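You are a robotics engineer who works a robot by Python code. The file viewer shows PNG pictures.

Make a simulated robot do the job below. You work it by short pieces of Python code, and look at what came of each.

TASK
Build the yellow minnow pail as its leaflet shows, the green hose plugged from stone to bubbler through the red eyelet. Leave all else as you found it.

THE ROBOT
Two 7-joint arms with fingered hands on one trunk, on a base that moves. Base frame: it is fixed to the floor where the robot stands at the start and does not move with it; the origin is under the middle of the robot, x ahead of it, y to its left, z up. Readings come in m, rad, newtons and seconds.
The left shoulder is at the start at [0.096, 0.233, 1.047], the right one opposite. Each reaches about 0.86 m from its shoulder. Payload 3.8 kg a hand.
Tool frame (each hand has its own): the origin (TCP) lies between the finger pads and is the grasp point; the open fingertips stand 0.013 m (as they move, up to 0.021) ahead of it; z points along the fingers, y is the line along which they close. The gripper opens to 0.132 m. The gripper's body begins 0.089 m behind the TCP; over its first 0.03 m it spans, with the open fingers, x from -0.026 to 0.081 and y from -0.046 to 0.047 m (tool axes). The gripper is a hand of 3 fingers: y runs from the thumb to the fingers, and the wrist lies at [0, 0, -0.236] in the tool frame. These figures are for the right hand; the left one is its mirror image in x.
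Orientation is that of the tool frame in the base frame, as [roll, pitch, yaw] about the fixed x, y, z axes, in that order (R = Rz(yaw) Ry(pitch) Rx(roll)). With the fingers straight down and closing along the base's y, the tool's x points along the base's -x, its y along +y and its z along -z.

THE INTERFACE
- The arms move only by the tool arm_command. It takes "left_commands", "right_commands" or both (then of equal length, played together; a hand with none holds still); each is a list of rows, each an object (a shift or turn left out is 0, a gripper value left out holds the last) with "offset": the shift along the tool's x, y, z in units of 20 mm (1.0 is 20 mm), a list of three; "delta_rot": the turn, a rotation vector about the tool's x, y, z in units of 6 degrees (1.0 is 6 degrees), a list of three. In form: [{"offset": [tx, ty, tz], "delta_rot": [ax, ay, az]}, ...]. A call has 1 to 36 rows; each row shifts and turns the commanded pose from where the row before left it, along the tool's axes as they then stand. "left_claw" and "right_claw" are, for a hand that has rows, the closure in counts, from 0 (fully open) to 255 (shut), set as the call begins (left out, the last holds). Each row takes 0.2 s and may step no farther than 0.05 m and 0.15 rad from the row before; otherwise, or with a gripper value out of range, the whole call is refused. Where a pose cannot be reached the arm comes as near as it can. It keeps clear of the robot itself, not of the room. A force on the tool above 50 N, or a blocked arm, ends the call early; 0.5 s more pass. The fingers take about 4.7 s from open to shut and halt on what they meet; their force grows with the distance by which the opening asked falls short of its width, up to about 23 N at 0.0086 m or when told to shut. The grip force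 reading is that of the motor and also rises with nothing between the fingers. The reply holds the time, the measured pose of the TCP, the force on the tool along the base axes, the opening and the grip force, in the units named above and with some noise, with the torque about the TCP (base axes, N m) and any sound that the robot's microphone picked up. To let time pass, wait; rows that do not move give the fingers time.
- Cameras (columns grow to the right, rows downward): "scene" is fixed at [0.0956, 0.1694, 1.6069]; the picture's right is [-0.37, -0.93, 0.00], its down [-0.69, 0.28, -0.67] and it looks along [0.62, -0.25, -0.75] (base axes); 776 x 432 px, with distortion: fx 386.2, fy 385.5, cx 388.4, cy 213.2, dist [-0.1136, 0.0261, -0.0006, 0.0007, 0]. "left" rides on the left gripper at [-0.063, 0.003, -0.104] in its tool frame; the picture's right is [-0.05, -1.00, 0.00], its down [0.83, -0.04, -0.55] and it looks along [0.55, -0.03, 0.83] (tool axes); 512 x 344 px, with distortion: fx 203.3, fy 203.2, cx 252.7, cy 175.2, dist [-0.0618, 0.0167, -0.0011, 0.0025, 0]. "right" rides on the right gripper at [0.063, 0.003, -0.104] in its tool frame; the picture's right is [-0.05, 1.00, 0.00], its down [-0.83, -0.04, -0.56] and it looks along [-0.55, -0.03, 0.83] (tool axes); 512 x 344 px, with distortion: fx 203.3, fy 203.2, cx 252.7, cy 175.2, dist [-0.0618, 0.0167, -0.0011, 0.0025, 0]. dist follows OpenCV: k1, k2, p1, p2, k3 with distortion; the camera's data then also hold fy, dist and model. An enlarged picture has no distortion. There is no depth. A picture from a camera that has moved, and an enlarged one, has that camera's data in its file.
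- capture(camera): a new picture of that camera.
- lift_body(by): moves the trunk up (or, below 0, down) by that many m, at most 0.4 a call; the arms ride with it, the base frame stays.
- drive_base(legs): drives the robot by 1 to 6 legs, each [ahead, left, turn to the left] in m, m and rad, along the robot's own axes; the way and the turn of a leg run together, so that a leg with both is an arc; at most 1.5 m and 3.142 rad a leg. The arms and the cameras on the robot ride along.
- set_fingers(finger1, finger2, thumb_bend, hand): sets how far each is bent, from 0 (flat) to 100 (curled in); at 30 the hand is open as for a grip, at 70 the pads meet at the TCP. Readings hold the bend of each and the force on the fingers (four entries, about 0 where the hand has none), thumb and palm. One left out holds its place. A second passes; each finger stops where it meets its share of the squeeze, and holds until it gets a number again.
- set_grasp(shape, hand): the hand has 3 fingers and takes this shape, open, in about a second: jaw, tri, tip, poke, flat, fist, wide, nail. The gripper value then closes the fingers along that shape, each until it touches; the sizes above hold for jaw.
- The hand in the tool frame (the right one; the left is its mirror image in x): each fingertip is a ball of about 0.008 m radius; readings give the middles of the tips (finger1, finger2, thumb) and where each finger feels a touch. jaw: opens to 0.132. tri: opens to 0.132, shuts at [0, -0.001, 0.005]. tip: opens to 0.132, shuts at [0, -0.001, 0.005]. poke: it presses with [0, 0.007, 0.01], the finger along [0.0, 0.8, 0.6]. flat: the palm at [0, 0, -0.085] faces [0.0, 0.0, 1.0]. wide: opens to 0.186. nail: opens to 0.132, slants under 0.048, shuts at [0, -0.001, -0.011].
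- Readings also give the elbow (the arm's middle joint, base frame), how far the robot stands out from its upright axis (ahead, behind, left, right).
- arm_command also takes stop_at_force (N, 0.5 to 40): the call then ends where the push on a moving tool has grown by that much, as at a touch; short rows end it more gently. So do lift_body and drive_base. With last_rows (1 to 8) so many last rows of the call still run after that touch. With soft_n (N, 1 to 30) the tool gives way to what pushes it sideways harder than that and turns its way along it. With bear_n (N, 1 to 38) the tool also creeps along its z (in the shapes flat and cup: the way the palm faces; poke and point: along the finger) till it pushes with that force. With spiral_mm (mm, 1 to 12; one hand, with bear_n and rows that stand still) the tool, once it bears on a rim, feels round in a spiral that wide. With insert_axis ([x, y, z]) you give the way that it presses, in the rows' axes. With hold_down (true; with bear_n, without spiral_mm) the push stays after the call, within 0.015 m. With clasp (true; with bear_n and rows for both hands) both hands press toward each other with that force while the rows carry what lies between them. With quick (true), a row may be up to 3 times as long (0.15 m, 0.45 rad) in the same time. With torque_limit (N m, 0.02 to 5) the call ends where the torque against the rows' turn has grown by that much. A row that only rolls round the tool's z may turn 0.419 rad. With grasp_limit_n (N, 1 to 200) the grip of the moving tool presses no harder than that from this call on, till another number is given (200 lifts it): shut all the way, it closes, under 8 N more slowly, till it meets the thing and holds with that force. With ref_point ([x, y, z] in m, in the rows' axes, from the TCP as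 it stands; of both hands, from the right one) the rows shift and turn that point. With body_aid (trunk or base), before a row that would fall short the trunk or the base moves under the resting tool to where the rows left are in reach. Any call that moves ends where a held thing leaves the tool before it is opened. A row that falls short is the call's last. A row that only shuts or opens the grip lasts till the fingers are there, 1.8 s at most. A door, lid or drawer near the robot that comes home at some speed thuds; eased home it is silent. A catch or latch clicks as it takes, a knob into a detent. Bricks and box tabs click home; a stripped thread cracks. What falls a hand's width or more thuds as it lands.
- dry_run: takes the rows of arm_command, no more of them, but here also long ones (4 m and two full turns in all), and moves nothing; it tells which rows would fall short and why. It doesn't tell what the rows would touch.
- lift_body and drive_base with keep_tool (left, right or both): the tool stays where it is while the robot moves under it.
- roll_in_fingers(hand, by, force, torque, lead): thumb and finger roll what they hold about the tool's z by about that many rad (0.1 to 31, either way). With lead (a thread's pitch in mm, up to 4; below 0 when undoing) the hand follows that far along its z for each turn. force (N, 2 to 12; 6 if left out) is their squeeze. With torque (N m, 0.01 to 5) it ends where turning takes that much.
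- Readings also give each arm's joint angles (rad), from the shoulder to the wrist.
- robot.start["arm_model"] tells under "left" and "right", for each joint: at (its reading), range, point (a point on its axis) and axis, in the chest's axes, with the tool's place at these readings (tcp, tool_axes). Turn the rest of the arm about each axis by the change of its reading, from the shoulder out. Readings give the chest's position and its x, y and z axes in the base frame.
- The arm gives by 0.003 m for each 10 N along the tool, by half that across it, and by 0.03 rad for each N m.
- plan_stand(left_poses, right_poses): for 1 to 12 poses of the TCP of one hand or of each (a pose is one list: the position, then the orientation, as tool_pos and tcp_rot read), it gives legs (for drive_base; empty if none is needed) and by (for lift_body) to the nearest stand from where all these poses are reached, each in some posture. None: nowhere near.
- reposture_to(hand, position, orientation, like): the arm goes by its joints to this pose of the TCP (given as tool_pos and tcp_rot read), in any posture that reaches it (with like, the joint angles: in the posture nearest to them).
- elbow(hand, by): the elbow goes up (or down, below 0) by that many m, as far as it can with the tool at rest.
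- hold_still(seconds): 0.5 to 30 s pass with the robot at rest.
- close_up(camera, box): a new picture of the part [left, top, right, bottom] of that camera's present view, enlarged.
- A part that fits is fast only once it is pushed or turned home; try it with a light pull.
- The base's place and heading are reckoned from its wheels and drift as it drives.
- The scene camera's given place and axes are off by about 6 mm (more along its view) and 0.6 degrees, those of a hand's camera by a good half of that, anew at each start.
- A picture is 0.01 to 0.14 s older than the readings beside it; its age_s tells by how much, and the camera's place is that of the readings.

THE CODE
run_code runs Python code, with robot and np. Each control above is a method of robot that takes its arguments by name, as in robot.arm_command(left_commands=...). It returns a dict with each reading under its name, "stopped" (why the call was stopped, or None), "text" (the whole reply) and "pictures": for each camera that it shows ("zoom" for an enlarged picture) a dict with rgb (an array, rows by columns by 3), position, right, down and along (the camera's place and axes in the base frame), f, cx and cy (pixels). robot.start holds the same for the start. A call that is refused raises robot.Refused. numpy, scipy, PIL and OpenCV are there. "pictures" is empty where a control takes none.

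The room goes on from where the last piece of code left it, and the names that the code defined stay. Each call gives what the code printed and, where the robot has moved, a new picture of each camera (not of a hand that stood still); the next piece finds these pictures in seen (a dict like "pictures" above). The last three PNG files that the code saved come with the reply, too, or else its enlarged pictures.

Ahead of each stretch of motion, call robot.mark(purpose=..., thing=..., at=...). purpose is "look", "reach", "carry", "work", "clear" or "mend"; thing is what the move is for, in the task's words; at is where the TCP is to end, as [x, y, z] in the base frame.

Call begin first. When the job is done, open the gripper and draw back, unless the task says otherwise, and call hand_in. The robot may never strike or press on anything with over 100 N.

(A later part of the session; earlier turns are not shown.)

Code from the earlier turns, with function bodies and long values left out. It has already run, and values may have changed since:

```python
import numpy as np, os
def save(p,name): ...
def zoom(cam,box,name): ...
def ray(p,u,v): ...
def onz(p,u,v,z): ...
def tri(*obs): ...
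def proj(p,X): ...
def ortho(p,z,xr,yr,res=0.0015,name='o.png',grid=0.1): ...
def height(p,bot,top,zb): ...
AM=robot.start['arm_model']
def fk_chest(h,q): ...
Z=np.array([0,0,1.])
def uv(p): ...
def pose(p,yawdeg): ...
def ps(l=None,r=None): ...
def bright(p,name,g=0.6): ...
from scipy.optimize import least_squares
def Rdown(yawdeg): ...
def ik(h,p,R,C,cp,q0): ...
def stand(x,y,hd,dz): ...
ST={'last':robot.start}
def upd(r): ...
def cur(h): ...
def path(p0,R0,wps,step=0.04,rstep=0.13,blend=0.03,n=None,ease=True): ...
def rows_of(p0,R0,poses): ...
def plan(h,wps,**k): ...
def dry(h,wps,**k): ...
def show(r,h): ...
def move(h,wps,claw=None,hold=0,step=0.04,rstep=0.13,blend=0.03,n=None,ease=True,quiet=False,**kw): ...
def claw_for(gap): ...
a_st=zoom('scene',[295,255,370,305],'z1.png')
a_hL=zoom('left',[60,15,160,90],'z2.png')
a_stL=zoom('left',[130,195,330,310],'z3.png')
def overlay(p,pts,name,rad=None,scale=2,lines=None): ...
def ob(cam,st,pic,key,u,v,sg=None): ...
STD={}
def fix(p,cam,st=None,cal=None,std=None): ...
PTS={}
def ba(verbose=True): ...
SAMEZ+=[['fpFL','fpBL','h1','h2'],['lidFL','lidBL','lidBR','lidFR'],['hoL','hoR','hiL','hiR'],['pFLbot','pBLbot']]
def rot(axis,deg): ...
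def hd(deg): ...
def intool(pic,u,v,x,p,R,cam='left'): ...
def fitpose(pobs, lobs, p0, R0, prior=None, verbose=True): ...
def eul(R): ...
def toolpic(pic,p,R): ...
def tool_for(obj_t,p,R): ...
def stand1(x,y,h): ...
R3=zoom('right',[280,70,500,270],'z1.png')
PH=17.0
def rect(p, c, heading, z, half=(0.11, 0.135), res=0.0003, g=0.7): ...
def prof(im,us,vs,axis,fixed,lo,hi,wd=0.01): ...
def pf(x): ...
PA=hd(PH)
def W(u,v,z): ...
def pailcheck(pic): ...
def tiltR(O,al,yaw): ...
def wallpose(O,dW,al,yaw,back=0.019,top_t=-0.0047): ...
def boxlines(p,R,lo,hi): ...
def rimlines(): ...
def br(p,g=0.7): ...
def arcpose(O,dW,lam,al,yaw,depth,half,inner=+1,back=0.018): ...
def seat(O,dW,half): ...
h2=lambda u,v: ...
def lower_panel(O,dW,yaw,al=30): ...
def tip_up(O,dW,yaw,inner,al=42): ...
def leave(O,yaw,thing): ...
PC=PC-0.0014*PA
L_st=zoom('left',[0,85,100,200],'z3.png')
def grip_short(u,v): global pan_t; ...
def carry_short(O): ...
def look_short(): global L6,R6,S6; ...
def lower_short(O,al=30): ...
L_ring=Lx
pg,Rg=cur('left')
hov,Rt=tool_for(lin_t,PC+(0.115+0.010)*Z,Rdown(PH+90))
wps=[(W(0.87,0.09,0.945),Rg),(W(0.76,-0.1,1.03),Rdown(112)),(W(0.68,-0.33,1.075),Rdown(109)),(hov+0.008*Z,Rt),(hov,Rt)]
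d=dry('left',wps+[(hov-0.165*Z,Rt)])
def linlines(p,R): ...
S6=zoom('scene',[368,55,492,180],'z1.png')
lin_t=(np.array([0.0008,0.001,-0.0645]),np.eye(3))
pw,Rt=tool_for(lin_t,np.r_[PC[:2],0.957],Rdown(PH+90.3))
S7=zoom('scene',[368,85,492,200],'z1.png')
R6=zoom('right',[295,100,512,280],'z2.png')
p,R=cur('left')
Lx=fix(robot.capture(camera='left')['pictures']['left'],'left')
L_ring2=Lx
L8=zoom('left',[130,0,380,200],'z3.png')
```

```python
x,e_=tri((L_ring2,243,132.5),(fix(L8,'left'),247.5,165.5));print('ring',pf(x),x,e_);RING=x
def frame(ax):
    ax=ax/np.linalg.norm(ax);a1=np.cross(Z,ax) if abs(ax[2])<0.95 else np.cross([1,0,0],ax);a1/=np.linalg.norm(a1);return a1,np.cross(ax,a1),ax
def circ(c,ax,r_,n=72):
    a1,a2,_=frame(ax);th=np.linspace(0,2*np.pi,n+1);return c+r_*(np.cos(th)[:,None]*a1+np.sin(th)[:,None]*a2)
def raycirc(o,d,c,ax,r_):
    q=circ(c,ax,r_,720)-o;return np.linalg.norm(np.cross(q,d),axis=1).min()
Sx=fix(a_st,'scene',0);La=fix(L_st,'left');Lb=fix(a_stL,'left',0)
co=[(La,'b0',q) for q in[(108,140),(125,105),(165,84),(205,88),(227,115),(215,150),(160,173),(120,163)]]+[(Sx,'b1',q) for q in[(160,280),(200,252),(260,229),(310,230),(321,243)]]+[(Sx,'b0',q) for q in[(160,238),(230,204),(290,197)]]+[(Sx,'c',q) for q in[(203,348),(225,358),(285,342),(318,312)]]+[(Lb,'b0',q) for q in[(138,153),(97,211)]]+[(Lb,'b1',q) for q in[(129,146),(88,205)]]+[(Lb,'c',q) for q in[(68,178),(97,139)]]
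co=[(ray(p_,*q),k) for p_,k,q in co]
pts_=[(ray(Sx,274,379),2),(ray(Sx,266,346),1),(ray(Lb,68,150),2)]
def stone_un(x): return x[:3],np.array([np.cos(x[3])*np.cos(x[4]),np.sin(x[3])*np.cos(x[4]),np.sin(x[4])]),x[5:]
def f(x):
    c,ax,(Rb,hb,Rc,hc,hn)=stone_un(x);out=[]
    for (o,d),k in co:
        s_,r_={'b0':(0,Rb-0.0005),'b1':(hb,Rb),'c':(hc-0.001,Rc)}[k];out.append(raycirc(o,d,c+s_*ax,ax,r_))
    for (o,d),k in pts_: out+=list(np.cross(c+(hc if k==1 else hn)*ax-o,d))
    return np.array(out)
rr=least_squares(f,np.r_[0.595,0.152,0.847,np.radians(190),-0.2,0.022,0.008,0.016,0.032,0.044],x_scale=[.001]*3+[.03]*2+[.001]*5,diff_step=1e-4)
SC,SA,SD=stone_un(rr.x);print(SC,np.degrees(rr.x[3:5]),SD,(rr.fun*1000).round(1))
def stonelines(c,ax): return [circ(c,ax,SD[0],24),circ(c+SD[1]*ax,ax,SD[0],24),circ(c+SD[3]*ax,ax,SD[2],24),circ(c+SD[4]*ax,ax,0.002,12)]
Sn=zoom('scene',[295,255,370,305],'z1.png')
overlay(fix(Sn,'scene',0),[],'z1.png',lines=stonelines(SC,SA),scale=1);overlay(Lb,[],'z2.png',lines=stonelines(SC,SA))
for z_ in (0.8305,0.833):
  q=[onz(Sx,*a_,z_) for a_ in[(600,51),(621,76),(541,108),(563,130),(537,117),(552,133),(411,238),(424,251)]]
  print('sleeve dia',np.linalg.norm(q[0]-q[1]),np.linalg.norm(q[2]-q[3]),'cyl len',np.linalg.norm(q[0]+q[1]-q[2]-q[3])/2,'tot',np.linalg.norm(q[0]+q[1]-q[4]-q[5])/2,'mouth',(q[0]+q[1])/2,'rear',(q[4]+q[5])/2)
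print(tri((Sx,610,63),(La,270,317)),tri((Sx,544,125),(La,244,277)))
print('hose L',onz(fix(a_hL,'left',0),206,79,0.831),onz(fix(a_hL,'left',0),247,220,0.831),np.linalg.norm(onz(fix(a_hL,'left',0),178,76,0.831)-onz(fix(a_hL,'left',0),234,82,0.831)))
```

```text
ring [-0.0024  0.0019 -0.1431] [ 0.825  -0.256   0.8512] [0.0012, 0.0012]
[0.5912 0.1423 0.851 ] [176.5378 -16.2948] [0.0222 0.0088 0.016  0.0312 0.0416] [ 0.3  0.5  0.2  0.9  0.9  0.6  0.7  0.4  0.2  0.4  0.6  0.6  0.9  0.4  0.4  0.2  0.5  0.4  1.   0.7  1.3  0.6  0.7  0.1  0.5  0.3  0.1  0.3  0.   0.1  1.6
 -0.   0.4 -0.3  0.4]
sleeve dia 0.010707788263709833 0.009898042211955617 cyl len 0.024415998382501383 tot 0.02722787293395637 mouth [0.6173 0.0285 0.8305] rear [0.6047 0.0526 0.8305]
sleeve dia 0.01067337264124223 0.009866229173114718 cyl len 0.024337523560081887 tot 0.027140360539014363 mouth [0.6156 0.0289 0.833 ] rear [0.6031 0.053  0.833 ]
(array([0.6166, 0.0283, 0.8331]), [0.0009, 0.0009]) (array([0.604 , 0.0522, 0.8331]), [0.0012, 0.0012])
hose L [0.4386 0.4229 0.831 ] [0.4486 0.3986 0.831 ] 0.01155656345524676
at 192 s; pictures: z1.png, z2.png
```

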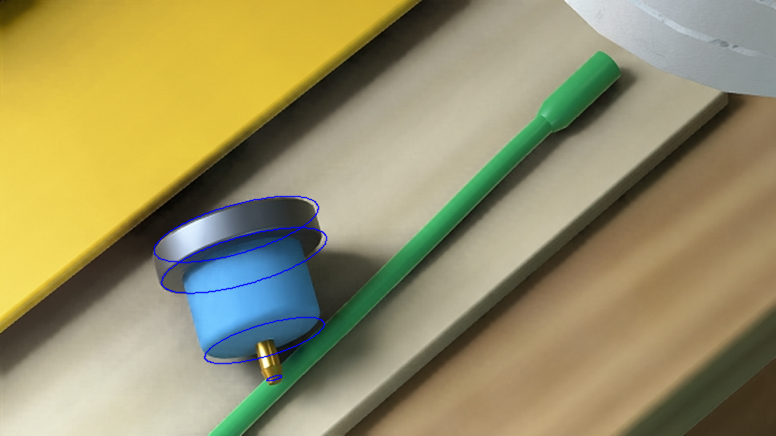

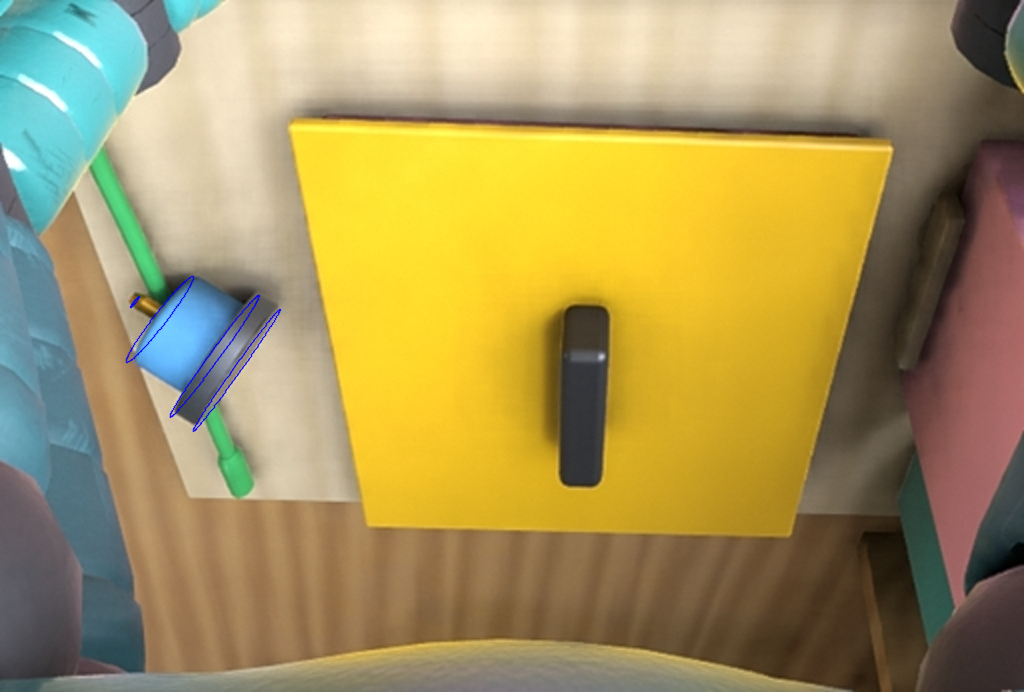

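```python
def Rzx(z,x):
    z=z/np.linalg.norm(z);x=x-(x@z)*z;x/=np.linalg.norm(x);return np.stack([x,np.cross(z,x),z],1)
def Rpinch(z0,w,sig=28,hand='left'):
    # two-point pinch; w = side of the camera and of the idle finger
    z0=z0/np.linalg.norm(z0);w=w-(w@z0)*z0;w/=np.linalg.norm(w);s_,c_=np.sin(np.radians(sig)),np.cos(np.radians(sig))
    if hand=='left': n=np.cross(w,z0);x=s_*n-c_*w
    else: n=np.cross(z0,w);x=-s_*n+c_*w
    return np.stack([x,c_*n+s_*w,z0],1)
def lean(az,psi): return np.sin(np.radians(psi))*hd(az)-np.cos(np.radians(psi))*Z
def Rlean(az,psi,camup=True): return Rzx(lean(az,psi),(-1 if camup else 1)*lean(az,psi+90))
EYE=PTS['eye']+np.r_[(PC-np.array([0.8299,-0.2572,0.9942]))[:2],0];print(EYE,pf(EYE))
POCK=np.mean([PTS[k] for k in('hoL','hoR','hiL','hiR')],0)+np.r_[(PC-np.array([0.8299,-0.2572,0.9942]))[:2],0];print(POCK,pf(POCK))
SET=W(0.62,-0.33,0.84)
LQ=[('stone',SC+0.02*SA,Rlean(-3,60)),('set',SET,Rlean(-100,46,False)),('sleeve',np.array([0.61,0.042,0.838]),Rpinch(lean(-62,58),Z)),('plug',SET+0.03*Z,Rpinch(lean(-70,32),Z)),('ring',np.r_[PC[:2],0.895],Rpinch(lean(-73,30),Z)),('ringup',np.r_[PC[:2],1.06],Rpinch(lean(-73,30),Z)),('bub',np.array([0.878,0.175,0.905]),Rlean(24,25)),('bubpl',POCK+0.06*Z,Rlean(17,25)),('B',W(0.63,-0.33,0.83),Rdown(-66)),('thread',EYE+0.04*PA,Rdown(17)),('lid',np.array([0.704,0.181,0.86]),Rdown(114)),('lidpl',PC+0.05*Z,Rdown(107))]
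RQ=[('recv',EYE-0.03*PA,Rzx(lean(107,60),-PA)),('plugB',POCK+0.05*Z,Rzx(lean(55,72),-Z))]
def trunkdist(h,q):
    _,_,pts=fk_chest(h,q);seg=np.r_[np.linspace(pts[3],pts[5],6),np.linspace(pts[5],_ if False else fk_chest(h,q)[0],5)]
    return min(np.linalg.norm([max(abs(a_[0])-0.0,0),max(abs(a_[1])-0.05,0),max(a_[2]-0.03,0)]) for a_ in seg)-0.14-0.05
q0L=np.array([1.9,1.1,-1.3,1.7,-1.4,1.3,0.1]);q0R=np.array([1.9,0.9,-1.1,1.7,1.6,-1.3,0.1])
def evalstand(x,y,h_,verbose=False):
    Cc,cc=stand1(x,y,h_);o=[]
    for hand,Q,q0 in(('left',LQ,q0L),('right',RQ,q0R)):
        for n,p_,R_ in Q:
            q,e_=ik(hand,p_,R_,Cc,cc,q0);o.append((n,e_,q[3],trunkdist(hand,q)))
            if verbose:print('  ',n,q.round(2),round(e_,4),round(o[-1][3],3))
    bad=[(n,round(e_,3)) for n,e_,_,_ in o if e_>0.002];a_=min(o,key=lambda t:t[2]);b_=max(o,key=lambda t:t[2]);c_=min(o,key=lambda t:t[3])
    print((x,y,h_),'u',uv(np.array([x,y]))[0].round(3),'bad',bad,'straight',a_[0],round(a_[2],2),'bent',b_[0],round(b_[2],2),'trunk',c_[0],round(c_[3],3))
for st in[(0.25,-0.3,5),(0.22,-0.25,0),(0.2,-0.2,-5),(0.24,-0.27,-5),(0.2,-0.25,-10),(0.28,-0.32,10),(0.2,-0.25,-20)]: evalstand(*st)
```

```text
[ 0.7594 -0.3401  0.9741] [-0.0897 -0.0594 -0.0201]
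[ 0.7031 -0.233   0.8895] [-0.1123  0.0596 -0.1048]
(0.25, -0.3, 5) u 0.105 bad [('stone', np.float64(0.049))] straight lidpl 0.9 bent stone 2.38 trunk bubpl 0.143
(0.22, -0.25, 0) u 0.098 bad [('stone', np.float64(0.062))] straight lidpl 0.61 bent stone 2.47 trunk thread 0.162
(0.2, -0.2, -5) u 0.1 bad [('stone', np.float64(0.078)), ('thread', np.float64(0.005)), ('lidpl', np.float64(0.004))] straight lidpl 0.19 bent stone 2.49 trunk thread 0.127
(0.24, -0.27, -5) u 0.108 bad [('stone', np.float64(0.072))] straight lidpl 1.08 bent stone 2.36 trunk bubpl 0.149
(0.2, -0.25, -10) u 0.08 bad [('stone', np.float64(0.077))] straight lidpl 0.88 bent stone 2.38 trunk bubpl 0.183
(0.28, -0.32, 10) u 0.124 bad [('stone', np.float64(0.047))] straight lidpl 1.02 bent plugB 2.45 trunk plugB 0.109
(0.2, -0.25, -20) u 0.08 bad [('stone', np.float64(0.121))] straight recv 0.47 bent stone 2.39 trunk bubpl 0.178
at 192 s; pictures: none, as the robot has not moved
```

```python
rng=np.random.default_rng(0)
def ikm(h,p_,R_,Cc,cc,n=6):
    lo,hi=np.array(AM[h]['range']).T;out=[]
    for i in range(n):
        q0=(q0L if h=='left' else q0R) if i==0 else lo+(hi-lo)*rng.uniform(0.15,0.85,7)
        out.append(ik(h,p_,R_,Cc,cc,q0))
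    return out
for st in[(0.25,-0.3,5),(0.24,-0.33,10),(0.28,-0.32,20)]:
    Cc,cc=stand1(*st);print(st)
    for psi in(35,45,55):
        o=ikm('left',SC+0.02*SA,Rlean(-3,psi),Cc,cc)
        print(psi,[(q.round(2).tolist(),round(float(e_),3)) for i,(q,e_) in enumerate(o) if e_<0.002 or i==0][:4])
```

```text
(0.25, -0.3, 5)
35 [([1.5, 2.11, -1.95, 2.42, -2.67, 0.42, -0.35], 0.0), ([0.01, 2.25, -0.62, 2.39, 2.84, 0.37, 0.7], 0.0), ([0.13, 0.36, 0.7, 2.4, -2.36, 1.8, -1.8], 0.0), ([2.21, 0.56, 2.55, 2.39, -0.94, -1.34, -1.19], 0.0)]
45 [([2.08, 2.31, -2.55, 2.4, -2.84, 0.37, -0.45], 0.008), ([-0.44, 0.99, 0.45, 2.39, -2.27, 0.85, -1.28], 0.0), ([0.39, 2.11, -1.07, 2.43, -0.59, -0.51, -2.39], 0.0), ([0.03, 0.26, 0.74, 2.41, 0.85, -1.56, 1.23], 0.0)]
55 [([2.09, 2.46, -2.55, 2.39, -2.84, 0.22, -0.57], 0.036), ([0.19, 2.04, -1.01, 2.4, -0.92, -0.75, -2.18], 0.0), ([0.68, 2.03, -1.49, 2.41, -0.93, -0.7, -2.24], 0.0), ([-0.67, 1.21, 0.33, 2.36, -2.84, 0.39, -0.67], 0.0)]
(0.24, -0.33, 10)
35 [([1.42, 1.99, -1.77, 2.28, -2.4, 0.38, -0.59], 0.0), ([0.27, 0.41, 0.64, 2.25, 0.76, -1.8, 1.28], 0.0), ([0.33, 0.32, 0.7, 2.26, 0.69, -1.88, 1.18], 0.0), ([1.59, 1.99, -1.93, 2.28, 0.75, -0.38, 2.53], 0.0)]
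45 [([2.13, 2.1, -2.55, 2.27, -2.84, 0.29, -0.35], 0.008), ([-0.05, 0.67, 0.49, 2.27, -2.19, 1.24, -1.68], 0.0), ([1.69, 0.04, 2.18, 2.29, -0.5, -1.99, -0.62], 0.0), ([0.15, 0.35, 0.67, 2.28, 0.84, -1.56, 1.21], 0.0)]
55 [([2.15, 2.25, -2.55, 2.27, -2.84, 0.17, -0.46], 0.039), ([-0.5, 2.12, -0.22, 2.23, 2.2, 0.67, 1.12], 0.0), ([-0.36, 1.05, 0.31, 2.24, -2.27, 0.56, -1.36], 0.0), ([-0.25, 0.79, 0.41, 2.25, 0.98, -0.79, 1.5], 0.0)]
(0.28, -0.32, 20)
35 [([1.42, 1.84, -1.66, 2.3, -2.34, 0.46, -0.68], 0.0), ([0.81, 1.82, -1.0, 2.29, 0.9, -0.51, 2.37], 0.0), ([2.21, 0.19, 2.55, 2.28, -0.92, -1.39, -0.97], 0.0), ([0.12, 1.15, 0.1, 2.25, 1.03, -1.15, 1.8], 0.0)]
45 [([0.45, 1.83, -0.76, 2.31, -2.84, 0.36, -0.27], 0.0), ([0.17, 0.45, 0.44, 2.29, 0.86, -1.49, 1.28], 0.0), ([-0.07, 1.28, 0.08, 2.27, 0.93, -0.75, 1.9], 0.0), ([0.45, 1.83, -0.76, 2.3, -2.84, 0.36, -0.27], 0.0)]
55 [([-0.19, 1.42, -0.03, 2.26, -2.64, 0.38, -0.82], 0.0), ([-0.01, 1.73, -0.37, 2.27, 2.84, 0.34, 0.16], 0.0), ([1.58, 1.83, -2.14, 2.3, -0.79, -0.46, -2.46], 0.0), ([1.01, 1.85, -1.52, 2.31, 2.46, 0.43, 0.59], 0.0)]
at 192 s; pictures: none, as the robot has not moved
```

```python
LQ[0]=('stone',SC+0.022*SA,Rpinch(lean(-3,35),Z,15.5));LQ[1]=('set',SET,Rpinch(lean(-100,48),-Z,15.5))
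for st in[(0.25,-0.33,12),(0.26,-0.34,15),(0.27,-0.36,18),(0.27,-0.38,20),(0.25,-0.36,10)]: evalstand(*st)
evalstand(0.26,-0.35,15,True)
```

```text
(0.25, -0.33, 12) u 0.093 bad [] straight lidpl 0.7 bent plugB 2.38 trunk plugB 0.134
(0.26, -0.34, 15) u 0.098 bad [] straight lidpl 0.7 bent plugB 2.43 trunk plugB 0.121
(0.27, -0.36, 18) u 0.099 bad [] straight lidpl 0.73 bent plugB 2.46 trunk plugB 0.108
(0.27, -0.38, 20) u 0.091 bad [] straight lidpl 0.68 bent plugB 2.44 trunk plugB 0.107
(0.25, -0.36, 10) u 0.08 bad [] straight lidpl 0.87 bent plugB 2.3 trunk plugB 0.133
   stone [ 1.41  1.94 -1.72  2.23 -2.23  0.35 -1.07] 0.0 0.285
   set [ 1.32  1.01 -1.12  1.19 -0.87  1.41 -0.43] 0.0 0.297
   sleeve [ 1.78  1.53 -2.3   1.7  -2.84 -0.79 -1.3 ] 0.0 0.314
   plug [ 1.26  1.25 -1.01  1.74 -1.29  1.06 -2.89] 0.0 0.305
   ring [ 1.65  0.6  -1.18  1.25 -1.42  1.13 -2.68] 0.0 0.241
   ringup [ 1.88  0.63 -1.03  1.19 -1.32  1.4  -2.61] 0.0 0.233
   bub [ 1.73  0.98 -1.46  0.94 -1.63  1.04 -1.02] 0.0 0.279
   bubpl [ 2.03  0.7  -1.49  2.02 -1.85  1.45  0.27] 0.0 0.142
   B [ 1.69  1.01 -1.51  1.66 -1.56  1.28 -1.97] 0.0 0.277
   thread [ 2.08  0.22 -1.38  0.9  -1.38  1.58 -0.42] 0.0 0.163
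   lid [ 1.63  1.27 -1.49  1.29 -1.4   1.31  0.51] 0.0 0.304
   lidpl [ 2.17  0.31 -1.4   0.73 -1.3   1.68  0.93] 0.0 0.171
   recv [ 0.9   1.15 -0.45  1.86  2.12 -1.13 -0.99] 0.0 0.283
   plugB [ 1.23  1.02 -1.31  2.41 -0.15 -0.98 -0.14] 0.0 0.121
(0.26, -0.35, 15) u 0.094 bad [] straight lidpl 0.73 bent plugB 2.41 trunk plugB 0.121
at 192 s; pictures: none, as the robot has not moved
```

```python
SET=W(0.601,-0.125,0.85)
LQ=[('stone',SC+0.022*SA,Rpinch(lean(-3,35),Z,15.5)),('set',SET,Rpinch(lean(-66,48),-Z,15.5)),('sleeve',np.array([0.61,0.042,0.838]),Rpinch(lean(-62,35),Z)),('plug',SET+0.025*Z,Rpinch(lean(118,55),-Z)),('regrip',SET,Rdown(24)),('ringup',np.r_[PC[:2],1.04],Rdown(17)),('ring',np.r_[PC[:2],0.87],Rdown(17)),('bub',np.array([0.878,0.175,0.905]),Rlean(24,25)),('bubpl',POCK+0.06*Z,Rlean(17,25)),('B',W(0.63,-0.33,0.83),Rdown(-66)),('thread',EYE+0.06*PA,Rdown(17)),('lid',np.array([0.704,0.181,0.86]),Rdown(114)),('lidpl',PC+0.05*Z,Rdown(107))]
def evalseq(st):
    Cc,cc=stand1(*st);q=np.array(ST['last']['left_joint angles']);a_,b_,_=fk_chest('left',q);p_,R_=Cc@a_+cc,Cc@b_;print(st,p_)
    for n,p2_,R2_ in LQ:
        em=0
        for pk,Rk in path(p_,R_,[(p2_,R2_)],step=0.15,rstep=0.4,ease=False,blend=0):
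            q,e_=ik('left',pk,Rk,Cc,cc,q);em=max(em,e_)
        print('  ',n,q.round(2),round(e_,3),round(em,3));p_,R_=p2_,R2_
evalseq((0.255,-0.335,9))
```

```text
(0.255, -0.335, 9) [ 0.7474 -0.1612  1.0523]
   stone [ 1.34  2.06 -1.75  2.31 -2.47  0.32 -0.81] 0.0 0.0
   set [ 1.35  1.77 -1.74  1.59 -0.19  0.95 -0.73] 0.0 0.0
   sleeve [ 1.8   1.75 -2.08  2.   -0.76  0.53  2.9 ] 0.0 0.0
   plug [ 1.6   0.35 -2.55  0.05 -1.16  1.91  2.98] 0.153 0.161
   regrip [ 2.33  1.57 -2.52  1.94  1.79 -0.88  2.38] 0.0 0.312
   ringup [ 2.37  0.43 -1.97  0.9   2.36 -1.43  2.49] 0.0 0.0
   ring [ 2.14  0.35 -2.06  0.99  2.26 -1.13  2.55] 0.0 0.0
   bub [ 2.07  1.08 -2.25  1.12  2.   -0.71  2.18] 0.0 0.0
   bubpl [ 2.92  0.28 -2.55  1.95  2.37 -0.42  2.98] 0.028 0.028
   B [ 2.21  0.97 -2.33  1.75  1.99 -0.77  1.14] 0.0 0.003
   thread [ 2.39  0.22 -2.21  0.88  2.6  -1.26  2.5 ] 0.0 0.0
   lid [ 2.04  1.17 -2.55  1.03  2.71 -1.05  2.98] 0.073 0.073
   lidpl [ 2.15  0.22 -2.43  0.05  2.84 -1.8   2.98] 0.201 0.201
at 192 s; pictures: none, as the robot has not moved
```

```python
def Rpinch2(z0,w,sig=28,cam=+1,hand='left'):
    # idle finger on side w; camera on that side (+1) or the other (-1)
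    z0=z0/np.linalg.norm(z0);w=w-(w@z0)*z0;w/=np.linalg.norm(w);s_,c_=np.sin(np.radians(sig)),np.cos(np.radians(sig))
    if (hand=='left')==(cam>0): n=np.cross(w,z0);x=s_*n-c_*w
    else: n=np.cross(z0,w);x=-s_*n+c_*w
    return np.stack([x,c_*n+s_*w,z0],1)
base=LQ[:2];SL=np.array([0.61,0.042,0.838])
for nm,mid_ in [('mouth cam',[('via',SL+0.1*Z,Rdown(20)),('sleeve',SL,Rpinch2(lean(-62,30),Z)),('plug',SET+0.025*Z,Rpinch2(lean(118,60),-Z)),('plug90',SET+0.025*Z,Rpinch2(lean(85,60),-Z))]),('hose cam',[('sleeve',SL,Rpinch2(lean(-62,35),Z,cam=-1)),('plug',SET+0.025*Z,Rpinch2(lean(118,55),-Z,cam=-1)),('plug90',SET+0.025*Z,Rpinch2(lean(85,55),-Z,cam=-1))])]:
    LQ=base+mid_+[('regrip',SET,Rdown(24))];print(nm);evalseq((0.255,-0.335,9))
```

```text
mouth cam
(0.255, -0.335, 9) [ 0.7474 -0.1612  1.0523]
   stone [ 1.34  2.06 -1.75  2.31 -2.47  0.32 -0.81] 0.0 0.0
   set [ 1.35  1.77 -1.74  1.59 -0.19  0.95 -0.73] 0.0 0.0
   via [ 1.85  1.63 -1.55  2.12 -1.39  1.35 -0.52] 0.0 0.0
   sleeve [ 0.79  1.72 -0.86  2.02 -1.16  0.75 -2.98] 0.0 0.0
   plug [ 1.77  1.04 -1.89  1.74 -1.74  1.99 -2.22] 0.0 0.0
   plug90 [ 1.83  1.13 -2.04  2.18 -2.17  1.91 -2.33] 0.0 0.0
   regrip [ 1.62  1.69 -1.64  1.96 -1.49  1.13 -0.71] 0.0 0.0
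hose cam
(0.255, -0.335, 9) [ 0.7474 -0.1612  1.0523]
   stone [ 1.34  2.06 -1.75  2.31 -2.47  0.32 -0.81] 0.0 0.0
   set [ 1.35  1.77 -1.74  1.59 -0.19  0.95 -0.73] 0.0 0.0
   sleeve [ 1.62  1.77 -1.88  2.   -0.81  0.56  0.78] 0.0 0.0
   plug [ 1.96  1.03 -2.11  1.78 -1.62  1.78  1.9 ] 0.0 0.0
   plug90 [ 2.03  1.12 -2.25  2.19 -2.08  1.7   1.83] 0.0 0.0
   regrip [ 2.19  1.63 -2.32  1.95 -1.4   0.96 -0.74] 0.0 0.0
at 192 s; pictures: none, as the robot has not moved
```

```python
robot.mark(purpose='reach',thing='stone',at=[float(x) for x in SC+0.022*SA])
r=upd(robot.drive_base(legs=[[-0.0418,-0.1727,float(np.radians(29.1))]]));show(r,'both');print(r['robot x, y, heading'],r['chest position'])
R9=zoom('right',[170,80,400,260],'z1.png');bright(R9,'z1.png',0.7)
S9=zoom('scene',[365,95,495,222],'z2.png');bright(S9,'z2.png',0.7)
```

```text
t 194.6 stop: None
  left pos [ 0.7477 -0.1565  1.0501] rpy [180.   -0.1 -43.3] F [-0.4, -0.2, 0.2] T [-0.03, 0.0, 0.04] gap 0.0133 gf 0.1 ff [0.0, 0.1, 0.0, 0.0, 0.0, 0.0] bend [66.0, 66.0, 66.0] q [2.046, 0.892, -1.309, 1.524, -1.297, 1.681, 1.747]
  right pos [ 0.624  -0.3921  1.1124] rpy [-179.9    0.1 -170.6] F [0.0, 0.0, -0.6] T [0.0, 0.0, -0.01] gap 0.1319 gf 0.1 ff [0.0, 0.0, 0.1, 0.0, 0.0, 0.0] bend [30.0, 30.0, 30.0] q [1.845, 0.977, -0.714, 2.068, 2.012, -2.012, 0.068]
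[0.2546, -0.3305, 0.164] [0.2747, -0.3294, 1.1397]
at 195 s; pictures: scene, right, left, z1.png, z2.png
```

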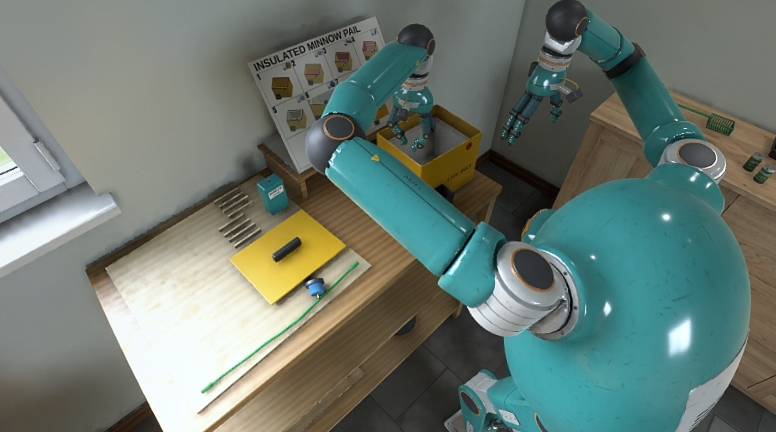

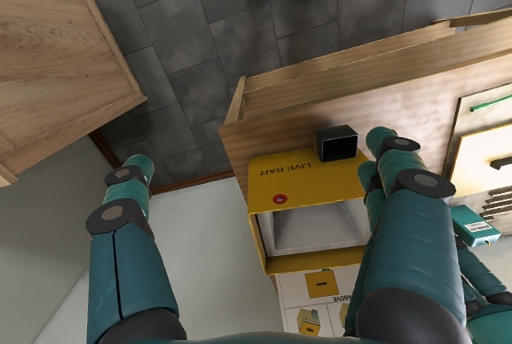

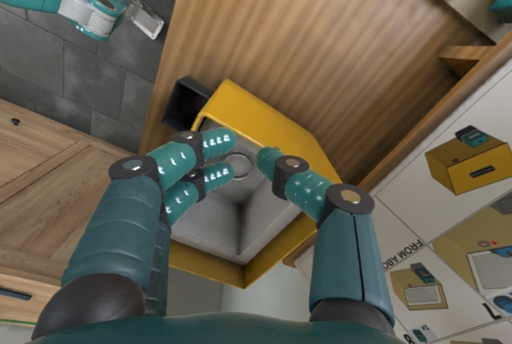

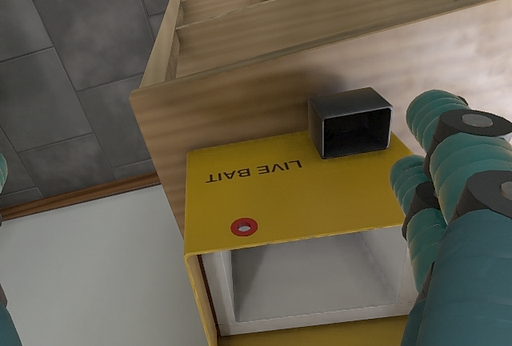

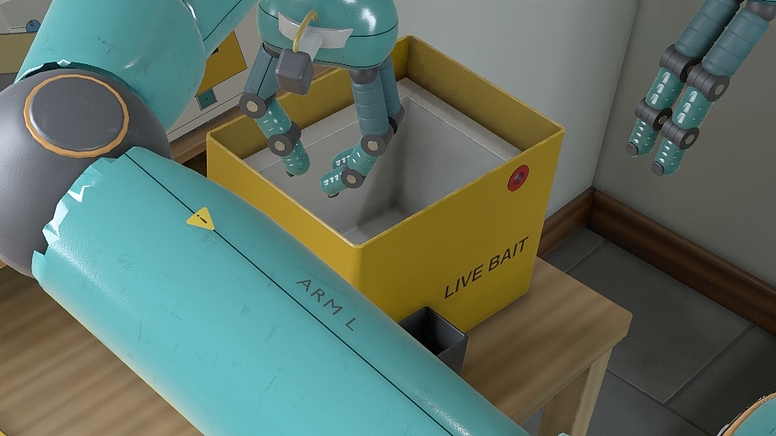

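```python
L9=zoom('left',[150,65,260,140],'z1.png');bright(L9,'z1.png',0.6)
L9b=zoom('left',[160,215,320,310],'z2.png');bright(L9b,'z2.png',0.6)
R9b=zoom('right',[430,80,512,255],'z3.png')
pL9,RL9=cur('left');pR9,RR9=cur('right');print(ST['last']['left_fingertips'],ST['last']['right_fingertips'])
```

```text
[[-0.0124, 0.0133, 0.0052], [0.0121, 0.0139, 0.005], [0.0007, -0.0156, 0.004]] [[0.0123, 0.074, 0.0052], [-0.0123, 0.0739, 0.0052], [-0.0003, -0.075, 0.0038]]
at 195 s; pictures: z1.png, z2.png, z3.png
```

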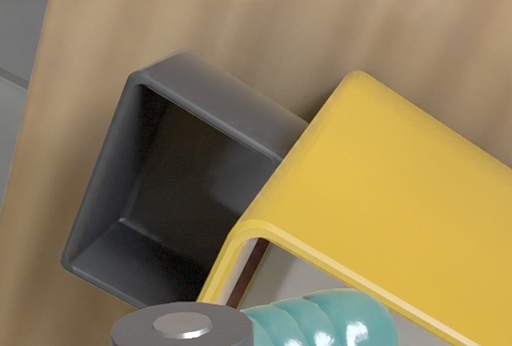

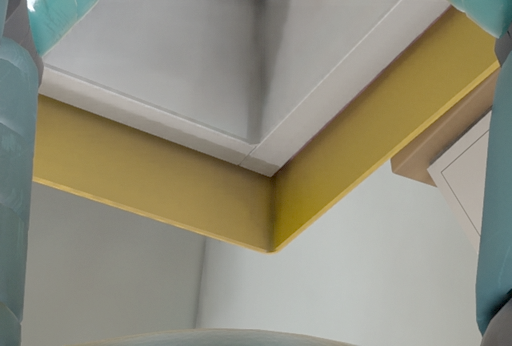

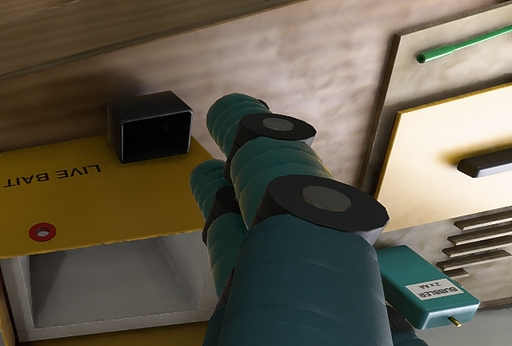

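```python
old0=STD[0].copy();oldPTS={k:v.copy() for k,v in PTS.items()}
CURST=2;STD[1]=np.zeros(3)
for n,b_ in [('eye2',(244,227)),('pFR2',(185,256)),('hoR2',(324,118)),('hoL2',(391,107)),('hiR2',(323,158)),('tc',(130,92))]: ob('right',2,R9,n,*b_)
for n,b_ in [('eye2',(518,178)),('pFR2',(564,130)),('hoR2',(468,335)),('hiR2',(426,306)),('pBR2',(409,36)),('tc',(632,315)),('pFL2',(357,247)),('linBR',(409,79))]: ob('scene',0,S9,n,*b_)
for n,b_ in [('hoL2',(131,77)),('hoR2',(63,265)),('pFL2',(243,224))]: ob('left',2,L9,n,*b_)
for n,b_ in [('pBR2',(272,252)),('linBR',(272,177))]: ob('left',2,L9b,n,*b_)
for n,b_ in [('boardFR',(399,36)),('lidFR',(398,113)),('bnip',(459,325))]: ob('right',2,R9b,n,*b_)
ob('right',1,R3,'tc',54,131)
ob('right',1,R6,'eye2',154,166.5);ob('right',1,R6,'pFL2',421,48)
SAMEZ+=[['pFR2','pBR2','pFL2','pFL'],['hoR2','hoL2','hiR2','hoR'],['eye','eye2']]
import io,contextlib
buf=io.StringIO()
with contextlib.redirect_stdout(buf): ba()
for ln in buf.getvalue().replace('np.float64','').split('\n'):
    if ln.split(' ')[0] in('CAL','eye2','pFR2','pBR2','pFL2','hoR2','hoL2','hiR2','tc','linBR','boardFR','lidFR','bnip','stnip','fixed','lidFL'):print(ln)
for k in('stnip','boardFR','lidFR','bnip','pFL','pBR','hoR'):print(k,PTS[k]-oldPTS[k])
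```

```text
CAL {'scene': [-1.9, -1.5, 0.5, 2.0, 11.6, -2.4], 'left': [4.1, 3.3, -1.7, 1.5, 2.0, -0.0], 'right': [-0.8, 0.9, -1.4, 2.5, -0.7, -2.3]} {0: array([-0.0009,  0.001 , -0.0002]), 1: array([-0.0005, -0.0025,  0.0051])}
bnip [0.8756 0.1765 0.9369] [ 0.871 -0.198] [(0.1), (0.3), (0.7)]
boardFR [0.5986 0.0002 0.8256] [ 0.5461 -0.2452] [(0.3), (0.9), (1.0), (0.4)]
eye2 [ 0.7618 -0.3384  0.9743] [ 0.5561 -0.6209] [(0.2), (0.5), (0.4)]
hiR2 [ 0.734  -0.2542  0.8903] [ 0.5653 -0.5327] [(0.4), (0.2)]
hoL2 [ 0.6733 -0.2086  0.8903] [ 0.5287 -0.4662] [(0.8), (0.5)]
hoR2 [ 0.692  -0.2676  0.8904] [ 0.5215 -0.5277] [(1.0), (1.5), (0.8)]
lidFL [0.5742 0.2483 0.84  ] [ 0.6255 -0.0089] [(0.3), (0.5), (0.3)]
lidFR [0.6683 0.0403 0.84  ] [ 0.626  -0.2372] [(0.4), (0.5), (1.7), (1.7)]
linBR [ 0.9547 -0.346   0.9417] [ 0.7289 -0.7069] [(0.6), (0.9)]
pBR2 [ 0.9421 -0.3329  0.995 ] [ 0.7229 -0.6898] [(0.4), (0.6)]
pFL2 [ 0.7136 -0.1747  0.995 ] [ 0.5793 -0.4519] [(0.3), (0.3), (1.3)]
pFR2 [ 0.7795 -0.3861  0.995 ] [ 0.5527 -0.6717] [(1.0), (0.7)]
stnip [0.5499 0.1451 0.8387] [ 0.561 -0.093] [(0.5), (0.9)]
tc [ 0.7138 -0.4545  0.8251] [ 0.4647 -0.7071] [(2.3), (2.2), (1.5)]
fixed [(1.5), (0.6), (1.1), (2.1), (1.8), (1.8)]
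stnip [-0.0013  0.0002  0.0004]
boardFR [-0.0004  0.0006  0.0002]
lidFR [-0.0006  0.0007  0.0001]
bnip [-0.0023  0.0019  0.0001]
pFL [-0.0001  0.0017  0.0007]
pBR [0.0005 0.0032 0.0007]
hoR [0.0006 0.0015 0.0008]
at 195 s; pictures: none, as the robot has not moved
```

```python
PC=(PTS['pFL2']+PTS['pBR2'])/2;PH=17.3;PA=hd(PH);PB=hd(PH+90);pailcheck(S7)
SC=SC+np.array([-0.0012,0.0002,-0.0005])
Rs=Rpinch2(lean(-3.2,35),Z,15.5);ct=np.array([0.0062,0,0.0047])
gs=SC+0.021*SA+0.0005*Z
wps=[(np.array([0.64,0.02,1.0]),Rlean(60,18)),(gs-Rs@ct-0.06*Rs[:,2],Rs)]
p,R=cur('left');print(eul(R))
wps=[(np.array([0.66,-0.01,1.01]),rot(hd(87),-15)@Rdown(60)),(gs-Rs@ct-0.05*Rs[:,2],Rs)]
d=dry('left',wps+[(gs-Rs@ct,Rs),(SET+0.03*Z,Rpinch2(lean(-66,48),-Z,15.5))])
if 'every row' in d['text']:
    r=move('left',wps,claw=claw_for(0.07),blend=0.05)
    Lc=robot.capture(camera='left')['pictures']['left'];overlay(fix(Lc,'left'),[gs],'o1.png',lines=stonelines(SC,SA))
```

```text
front inner [-85.0, -84.7, -84.4] left inner [[(112.5, 20), (111.0, 15), (109.5, 36), (108.3, 11)], [(112.2, 21), (110.7, 19), (109.2, 15), (108.0, 6), (100.5, 5)]]
[179.97  -0.06 -43.32]
Traceback (most recent call last):
  File "code88", line 9, in <module>
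    d=dry('left',wps+[(gs-Rs@ct,Rs),(SET+0.03*Z,Rpinch2(lean(-66,48),-Z,15.5))])
  File "code13", line 34, in dry
    r=robot.dry_run(**{h+'_commands':plan(h,wps,**k)});print(r['text'][:700]);return r
Refused: the rows must be a list of 1 to 36 entries
at 195 s; pictures: none, as the robot has not moved
```

```python
def dry(h,wps,step=0.04,rstep=0.13,**k):
    while True:
        rows=plan(h,wps,step=step,rstep=rstep,**k)
        if len(rows)<=36:break
        step*=1.15;rstep*=1.15
    r=robot.dry_run(**{h+'_commands':rows});print(r['text'][:700]);return r
PC=PC+0.0003*PA-0.0007*PB;PH=17.35;PA=hd(PH);PB=hd(PH+90)
d=dry('left',wps+[(gs-Rs@ct,Rs),(SET+0.03*Z,Rpinch2(lean(-66,48),-Z,15.5))])
if 'every row' in d['text']:
    r=move('left',wps,claw=claw_for(0.07),blend=0.05)
    Lc=robot.capture(camera='left')['pictures']['left'];overlay(fix(Lc,'left'),[gs],'o1.png',lines=stonelines(SC,SA))
```

```text
every row is in reach
left fingertips at the last pose, as now bent (base frame): [[0.588, 0.135, 0.866], [0.588, 0.119, 0.883], [0.615, 0.134, 0.881]]
t 199.7 stop: None
  left pos [0.5438 0.1449 0.8937] rpy [169.1  33.7 157.7] F [1.4, 0.7, 0.9] T [0.02, -0.01, -0.03] gap 0.0694 gf 0.1 ff [0.0, 0.0, 0.0, 0.0, 0.0, 0.0] bend [49.0, 49.0, 49.0] q [1.269, 2.253, -1.599, 2.412, -2.075, 0.3, -1.183]
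  > left joints allow a turn about the tool's z of: [2.618, -4.538]
at 200 s; pictures: scene, left, o1.png
```

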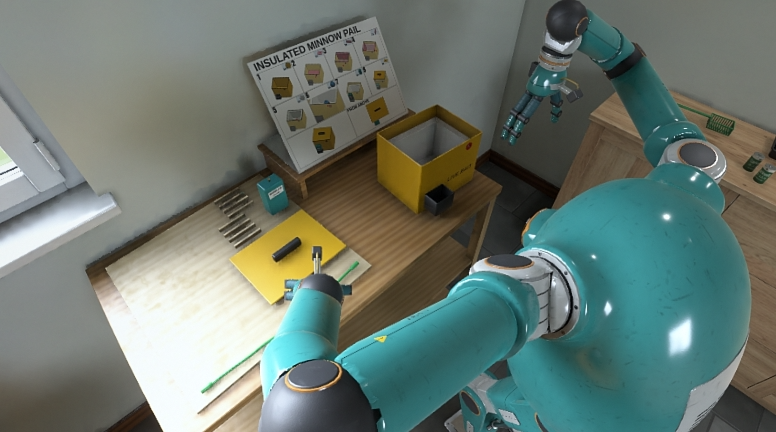

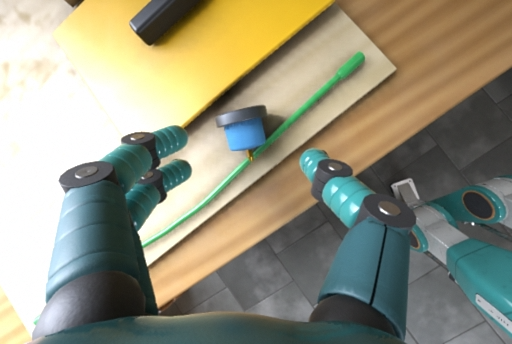

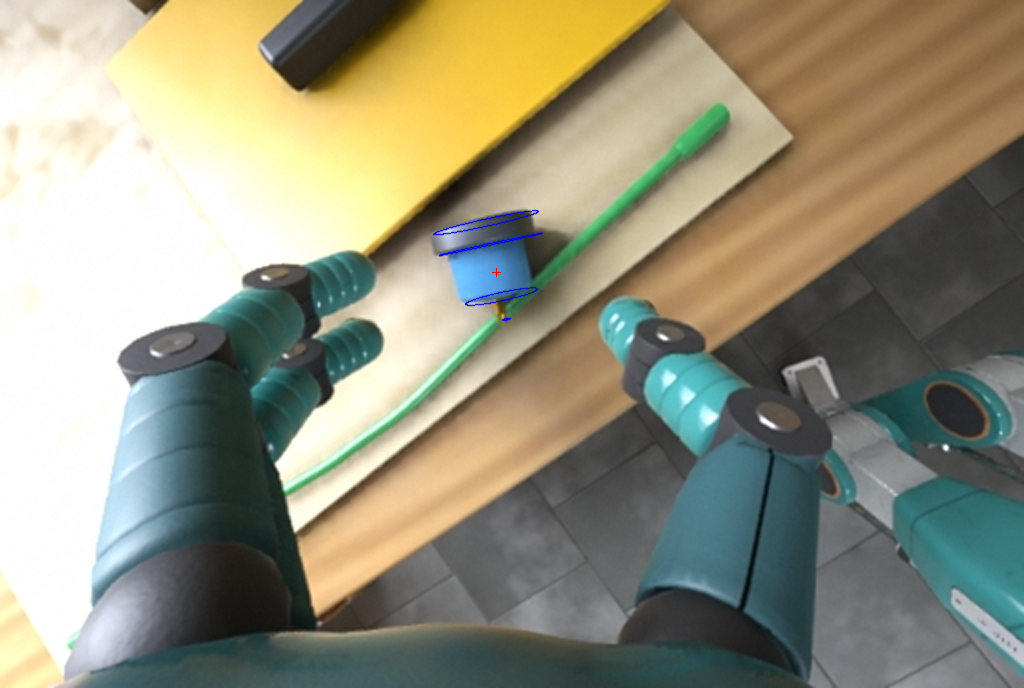

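```python
L10=zoom('left',[300,35,400,105],'z2.png')
gs=gs+np.array([0,0.0015,0])
r=move('left',[(gs-Rs@ct,Rs)],step=0.012,stop_at_force=3,grasp_limit_n=14)
r=upd(robot.set_fingers(finger2=70,thumb_bend=70,hand='left'));show(r,'left');print(r['left_fingertips'])
z=zoom('left',[160,90,340,220],'z1.png')
```

```text
t 202.0 stop: None
  left pos [0.5711 0.1432 0.8517] rpy [169.8  33.6 158.2] F [0.9, 0.1, -0.2] T [0.01, 0.0, 0.05] gap 0.0694 gf 0.0 ff [0.0, 0.0, 0.0, 0.0, 0.1, 0.0] bend [49.0, 49.0, 49.0] q [1.353, 2.072, -1.733, 2.318, -2.37, 0.328, -0.908]
  > left joints allow a turn about the tool's z of: [2.618, -4.189]
t 203.3 stop: None
  left pos [0.5708 0.1433 0.8519] rpy [169.7  33.6 158.2] F [-0.9, 0.2, 0.0] T [0.01, 0.0, -0.01] gap 0.0456 gf 2.8 ff [0.0, 2.6, 0.0, 0.0, 3.0, 0.1] bend [49.0, 58.0, 67.0] q [1.353, 2.073, -1.733, 2.318, -2.372, 0.328, -0.908]
  > left_touch: [-, [0.0092, 0.0211, 0.0074], [0.0021, -0.0104, 0.0046]]
[[-0.0115, 0.0434, 0.0048], [0.0121, 0.0264, 0.0088], [0.0001, -0.017, 0.0054]]
at 203 s; pictures: scene, left, z2.png, z1.png
```

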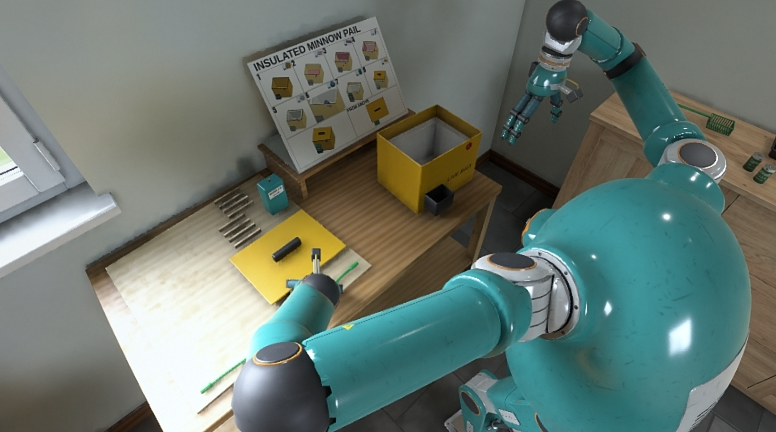

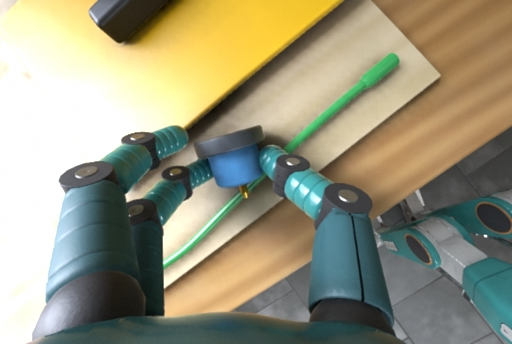

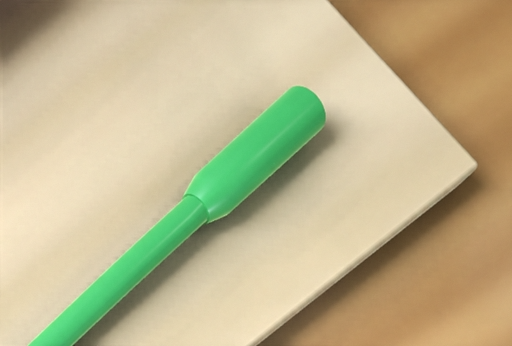

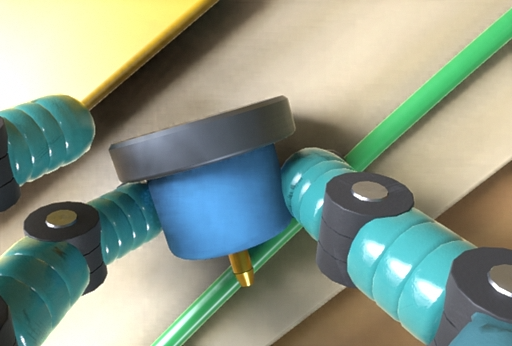

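```python
r=upd(robot.set_fingers(finger2=78,thumb_bend=73,hand='left'));show(r,'left');print(r['left_fingertips'])
p,R=cur('left')
robot.mark(purpose='carry',thing='stone',at=[float(x) for x in SET])
if min(r['left_finger forces'][1],r['left_finger forces'][4])>2.5:
    r=move('left',[(p+0.03*Z,R)],step=0.01,hold=2);print(r['left_fingertips'],r.get('left_mean force'))
z=zoom('left',[160,90,340,220],'z1.png')
```

```text
t 204.2 stop: None
  left pos [0.5709 0.1434 0.8517] rpy [169.7  33.6 158.2] F [-0.4, 0.4, 0.1] T [-0.02, -0.02, 0.01] gap 0.0401 gf 8.2 ff [0.2, 8.5, 0.1, 0.1, 8.5, 0.0] bend [49.0, 55.0, 69.0] q [1.353, 2.072, -1.733, 2.318, -2.372, 0.328, -0.908]
  > left_touch: [-, [0.0092, 0.0259, 0.0076], [0.0018, -0.0042, 0.0035]]
[[-0.0119, 0.0427, 0.0057], [0.0122, 0.0312, 0.0092], [-0.0007, -0.0117, 0.0048]]
t 205.7 stop: None
  left pos [0.5719 0.1431 0.8807] rpy [169.7  33.6 158.3] F [-0.3, 0.7, -0.4] T [-0.02, -0.01, 0.0] gap 0.0402 gf 8.7 ff [0.1, 8.6, 0.0, 0.0, 8.6, 0.1] bend [49.0, 55.0, 69.0] q [1.314, 2.143, -1.604, 2.347, -2.103, 0.353, -1.124]
  > left_touch: [-, [0.0086, 0.0261, 0.0077], [0.0019, -0.0044, 0.0038]]
  > left joints allow a turn about the tool's z of: [2.793, -4.363]
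[[-0.0119, 0.0427, 0.0057], [0.0122, 0.0312, 0.0092], [-0.0007, -0.0117, 0.0048]] [0.07, 0.09, -1.01]
at 206 s; pictures: scene, left, z1.png
```

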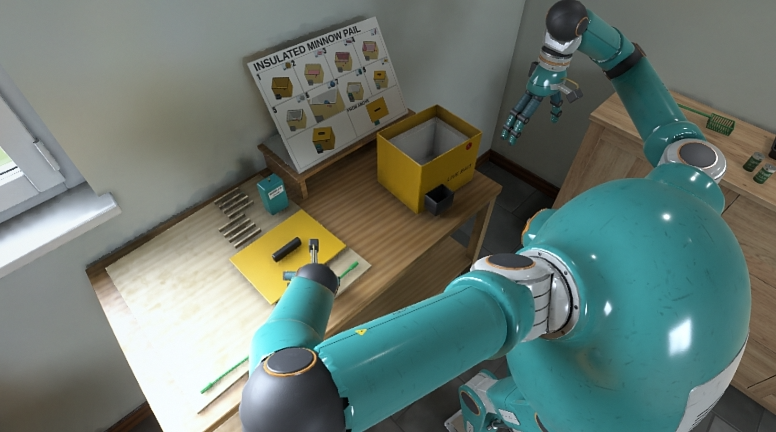

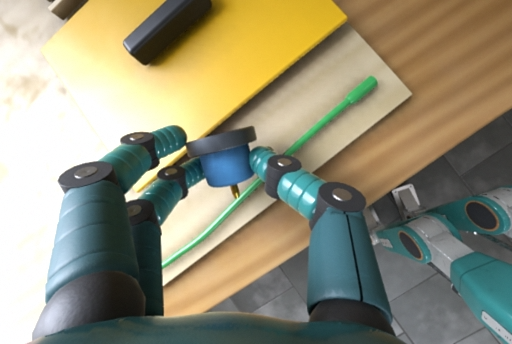

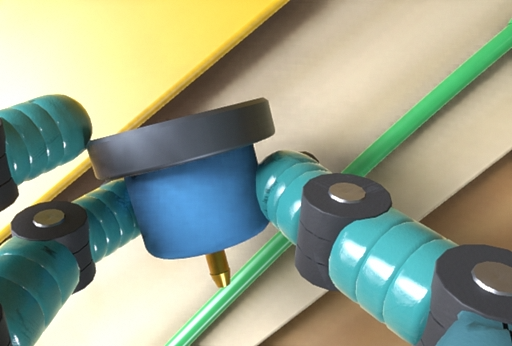

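```python
p,R=cur('left');Lx=toolpic(fix(z,'left'),p,R)
SD=np.array([0.022,0.008,0.015,0.031,0.042])
co=[(ray(Lx,*q),k) for k,q in[('b0',(88,141)),('b0',(268,98)),('b0',(180,115)),('b1',(96,180)),('b1',(275,134)),('b1',(190,152)),('c',(147,250)),('c',(195,255)),('c',(250,240))]]
pts_=[(ray(Lx,223,284),2)];cm=np.array([0.0056,0.0105,0.0065])
def f(x):
    c=x[:3];ax=x[3:]/np.linalg.norm(x[3:]);out=[]
    for (o,d),k in co:
        s_,r_={'b0':(0.0005,SD[0]),'b1':(SD[1],SD[0]),'c':(SD[3]-0.0005,SD[2]-0.0005)}[k];out.append(raycirc(o,d,c+s_*ax,ax,r_))
    for (o,d),k in pts_: out+=list(np.cross(c+SD[4]*ax-o,d))
    out+=list(0.3*np.cross(cm-c,ax))+[np.linalg.norm(x[3:])-1]
    return np.array(out)
ax0=Rs.T@SA
rr=least_squares(f,np.r_[cm-0.021*ax0,ax0],x_scale=[.001]*3+[.03]*3,diff_step=1e-4)
stc,sta=rr.x[:3],rr.x[3:]/np.linalg.norm(rr.x[3:]);print(stc,sta,ax0,(rr.fun*1000).round(1),'pinch s',(cm-stc)@sta)
for t_ in(45,50,55):
    Rt=Rpinch2(lean(-66,t_),-Z,15.5);a_=Rt@sta
    rim=(circ(stc,sta,0.022)-cm)@Rt.T;k=rim[:,2].argmin()
    print(t_,'resid',np.degrees(np.arccos(a_[2])).round(1),uv(a_),'rim',uv(rim[k]),'B',uv(Rt@(np.array([-0.0119,0.0427,0.0057])-cm))-[0,0,0.008],'cam',min((Rt@(np.array([-0.081,y_,-0.089])-cm))[2] for y_ in(-0.012,0.018)))
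```

```text
[-0.0139  0.017   0.0096] [ 0.9077 -0.2687 -0.3223] [ 0.9139 -0.2489 -0.3207] [ 0.1  0.1  0.6  1.1  0.7  1.   1.2  0.5  0.1  0.7  0.7 -0.7  0.4  1.   0.2 -0. ] pinch s 0.020419705607507797
45 resid 26.2 [ 0.0149 -0.4415  0.8972] rim [-0.0009 -0.0074 -0.0264] B [-0.0263  0.0187 -0.0254] cam 0.007103110307250896
50 resid 21.2 [ 0.0151 -0.3616  0.9322] rim [-0.0009 -0.0097 -0.0257] B [-0.0263  0.0171 -0.027 ] cam -0.004075869910106727
55 resid 16.2 [ 0.0154 -0.279   0.9602] rim [ 0.001  -0.0118 -0.0247] B [-0.0263  0.0154 -0.0284] cam -0.015223830296370883
at 206 s; pictures: none, as the robot has not moved
```

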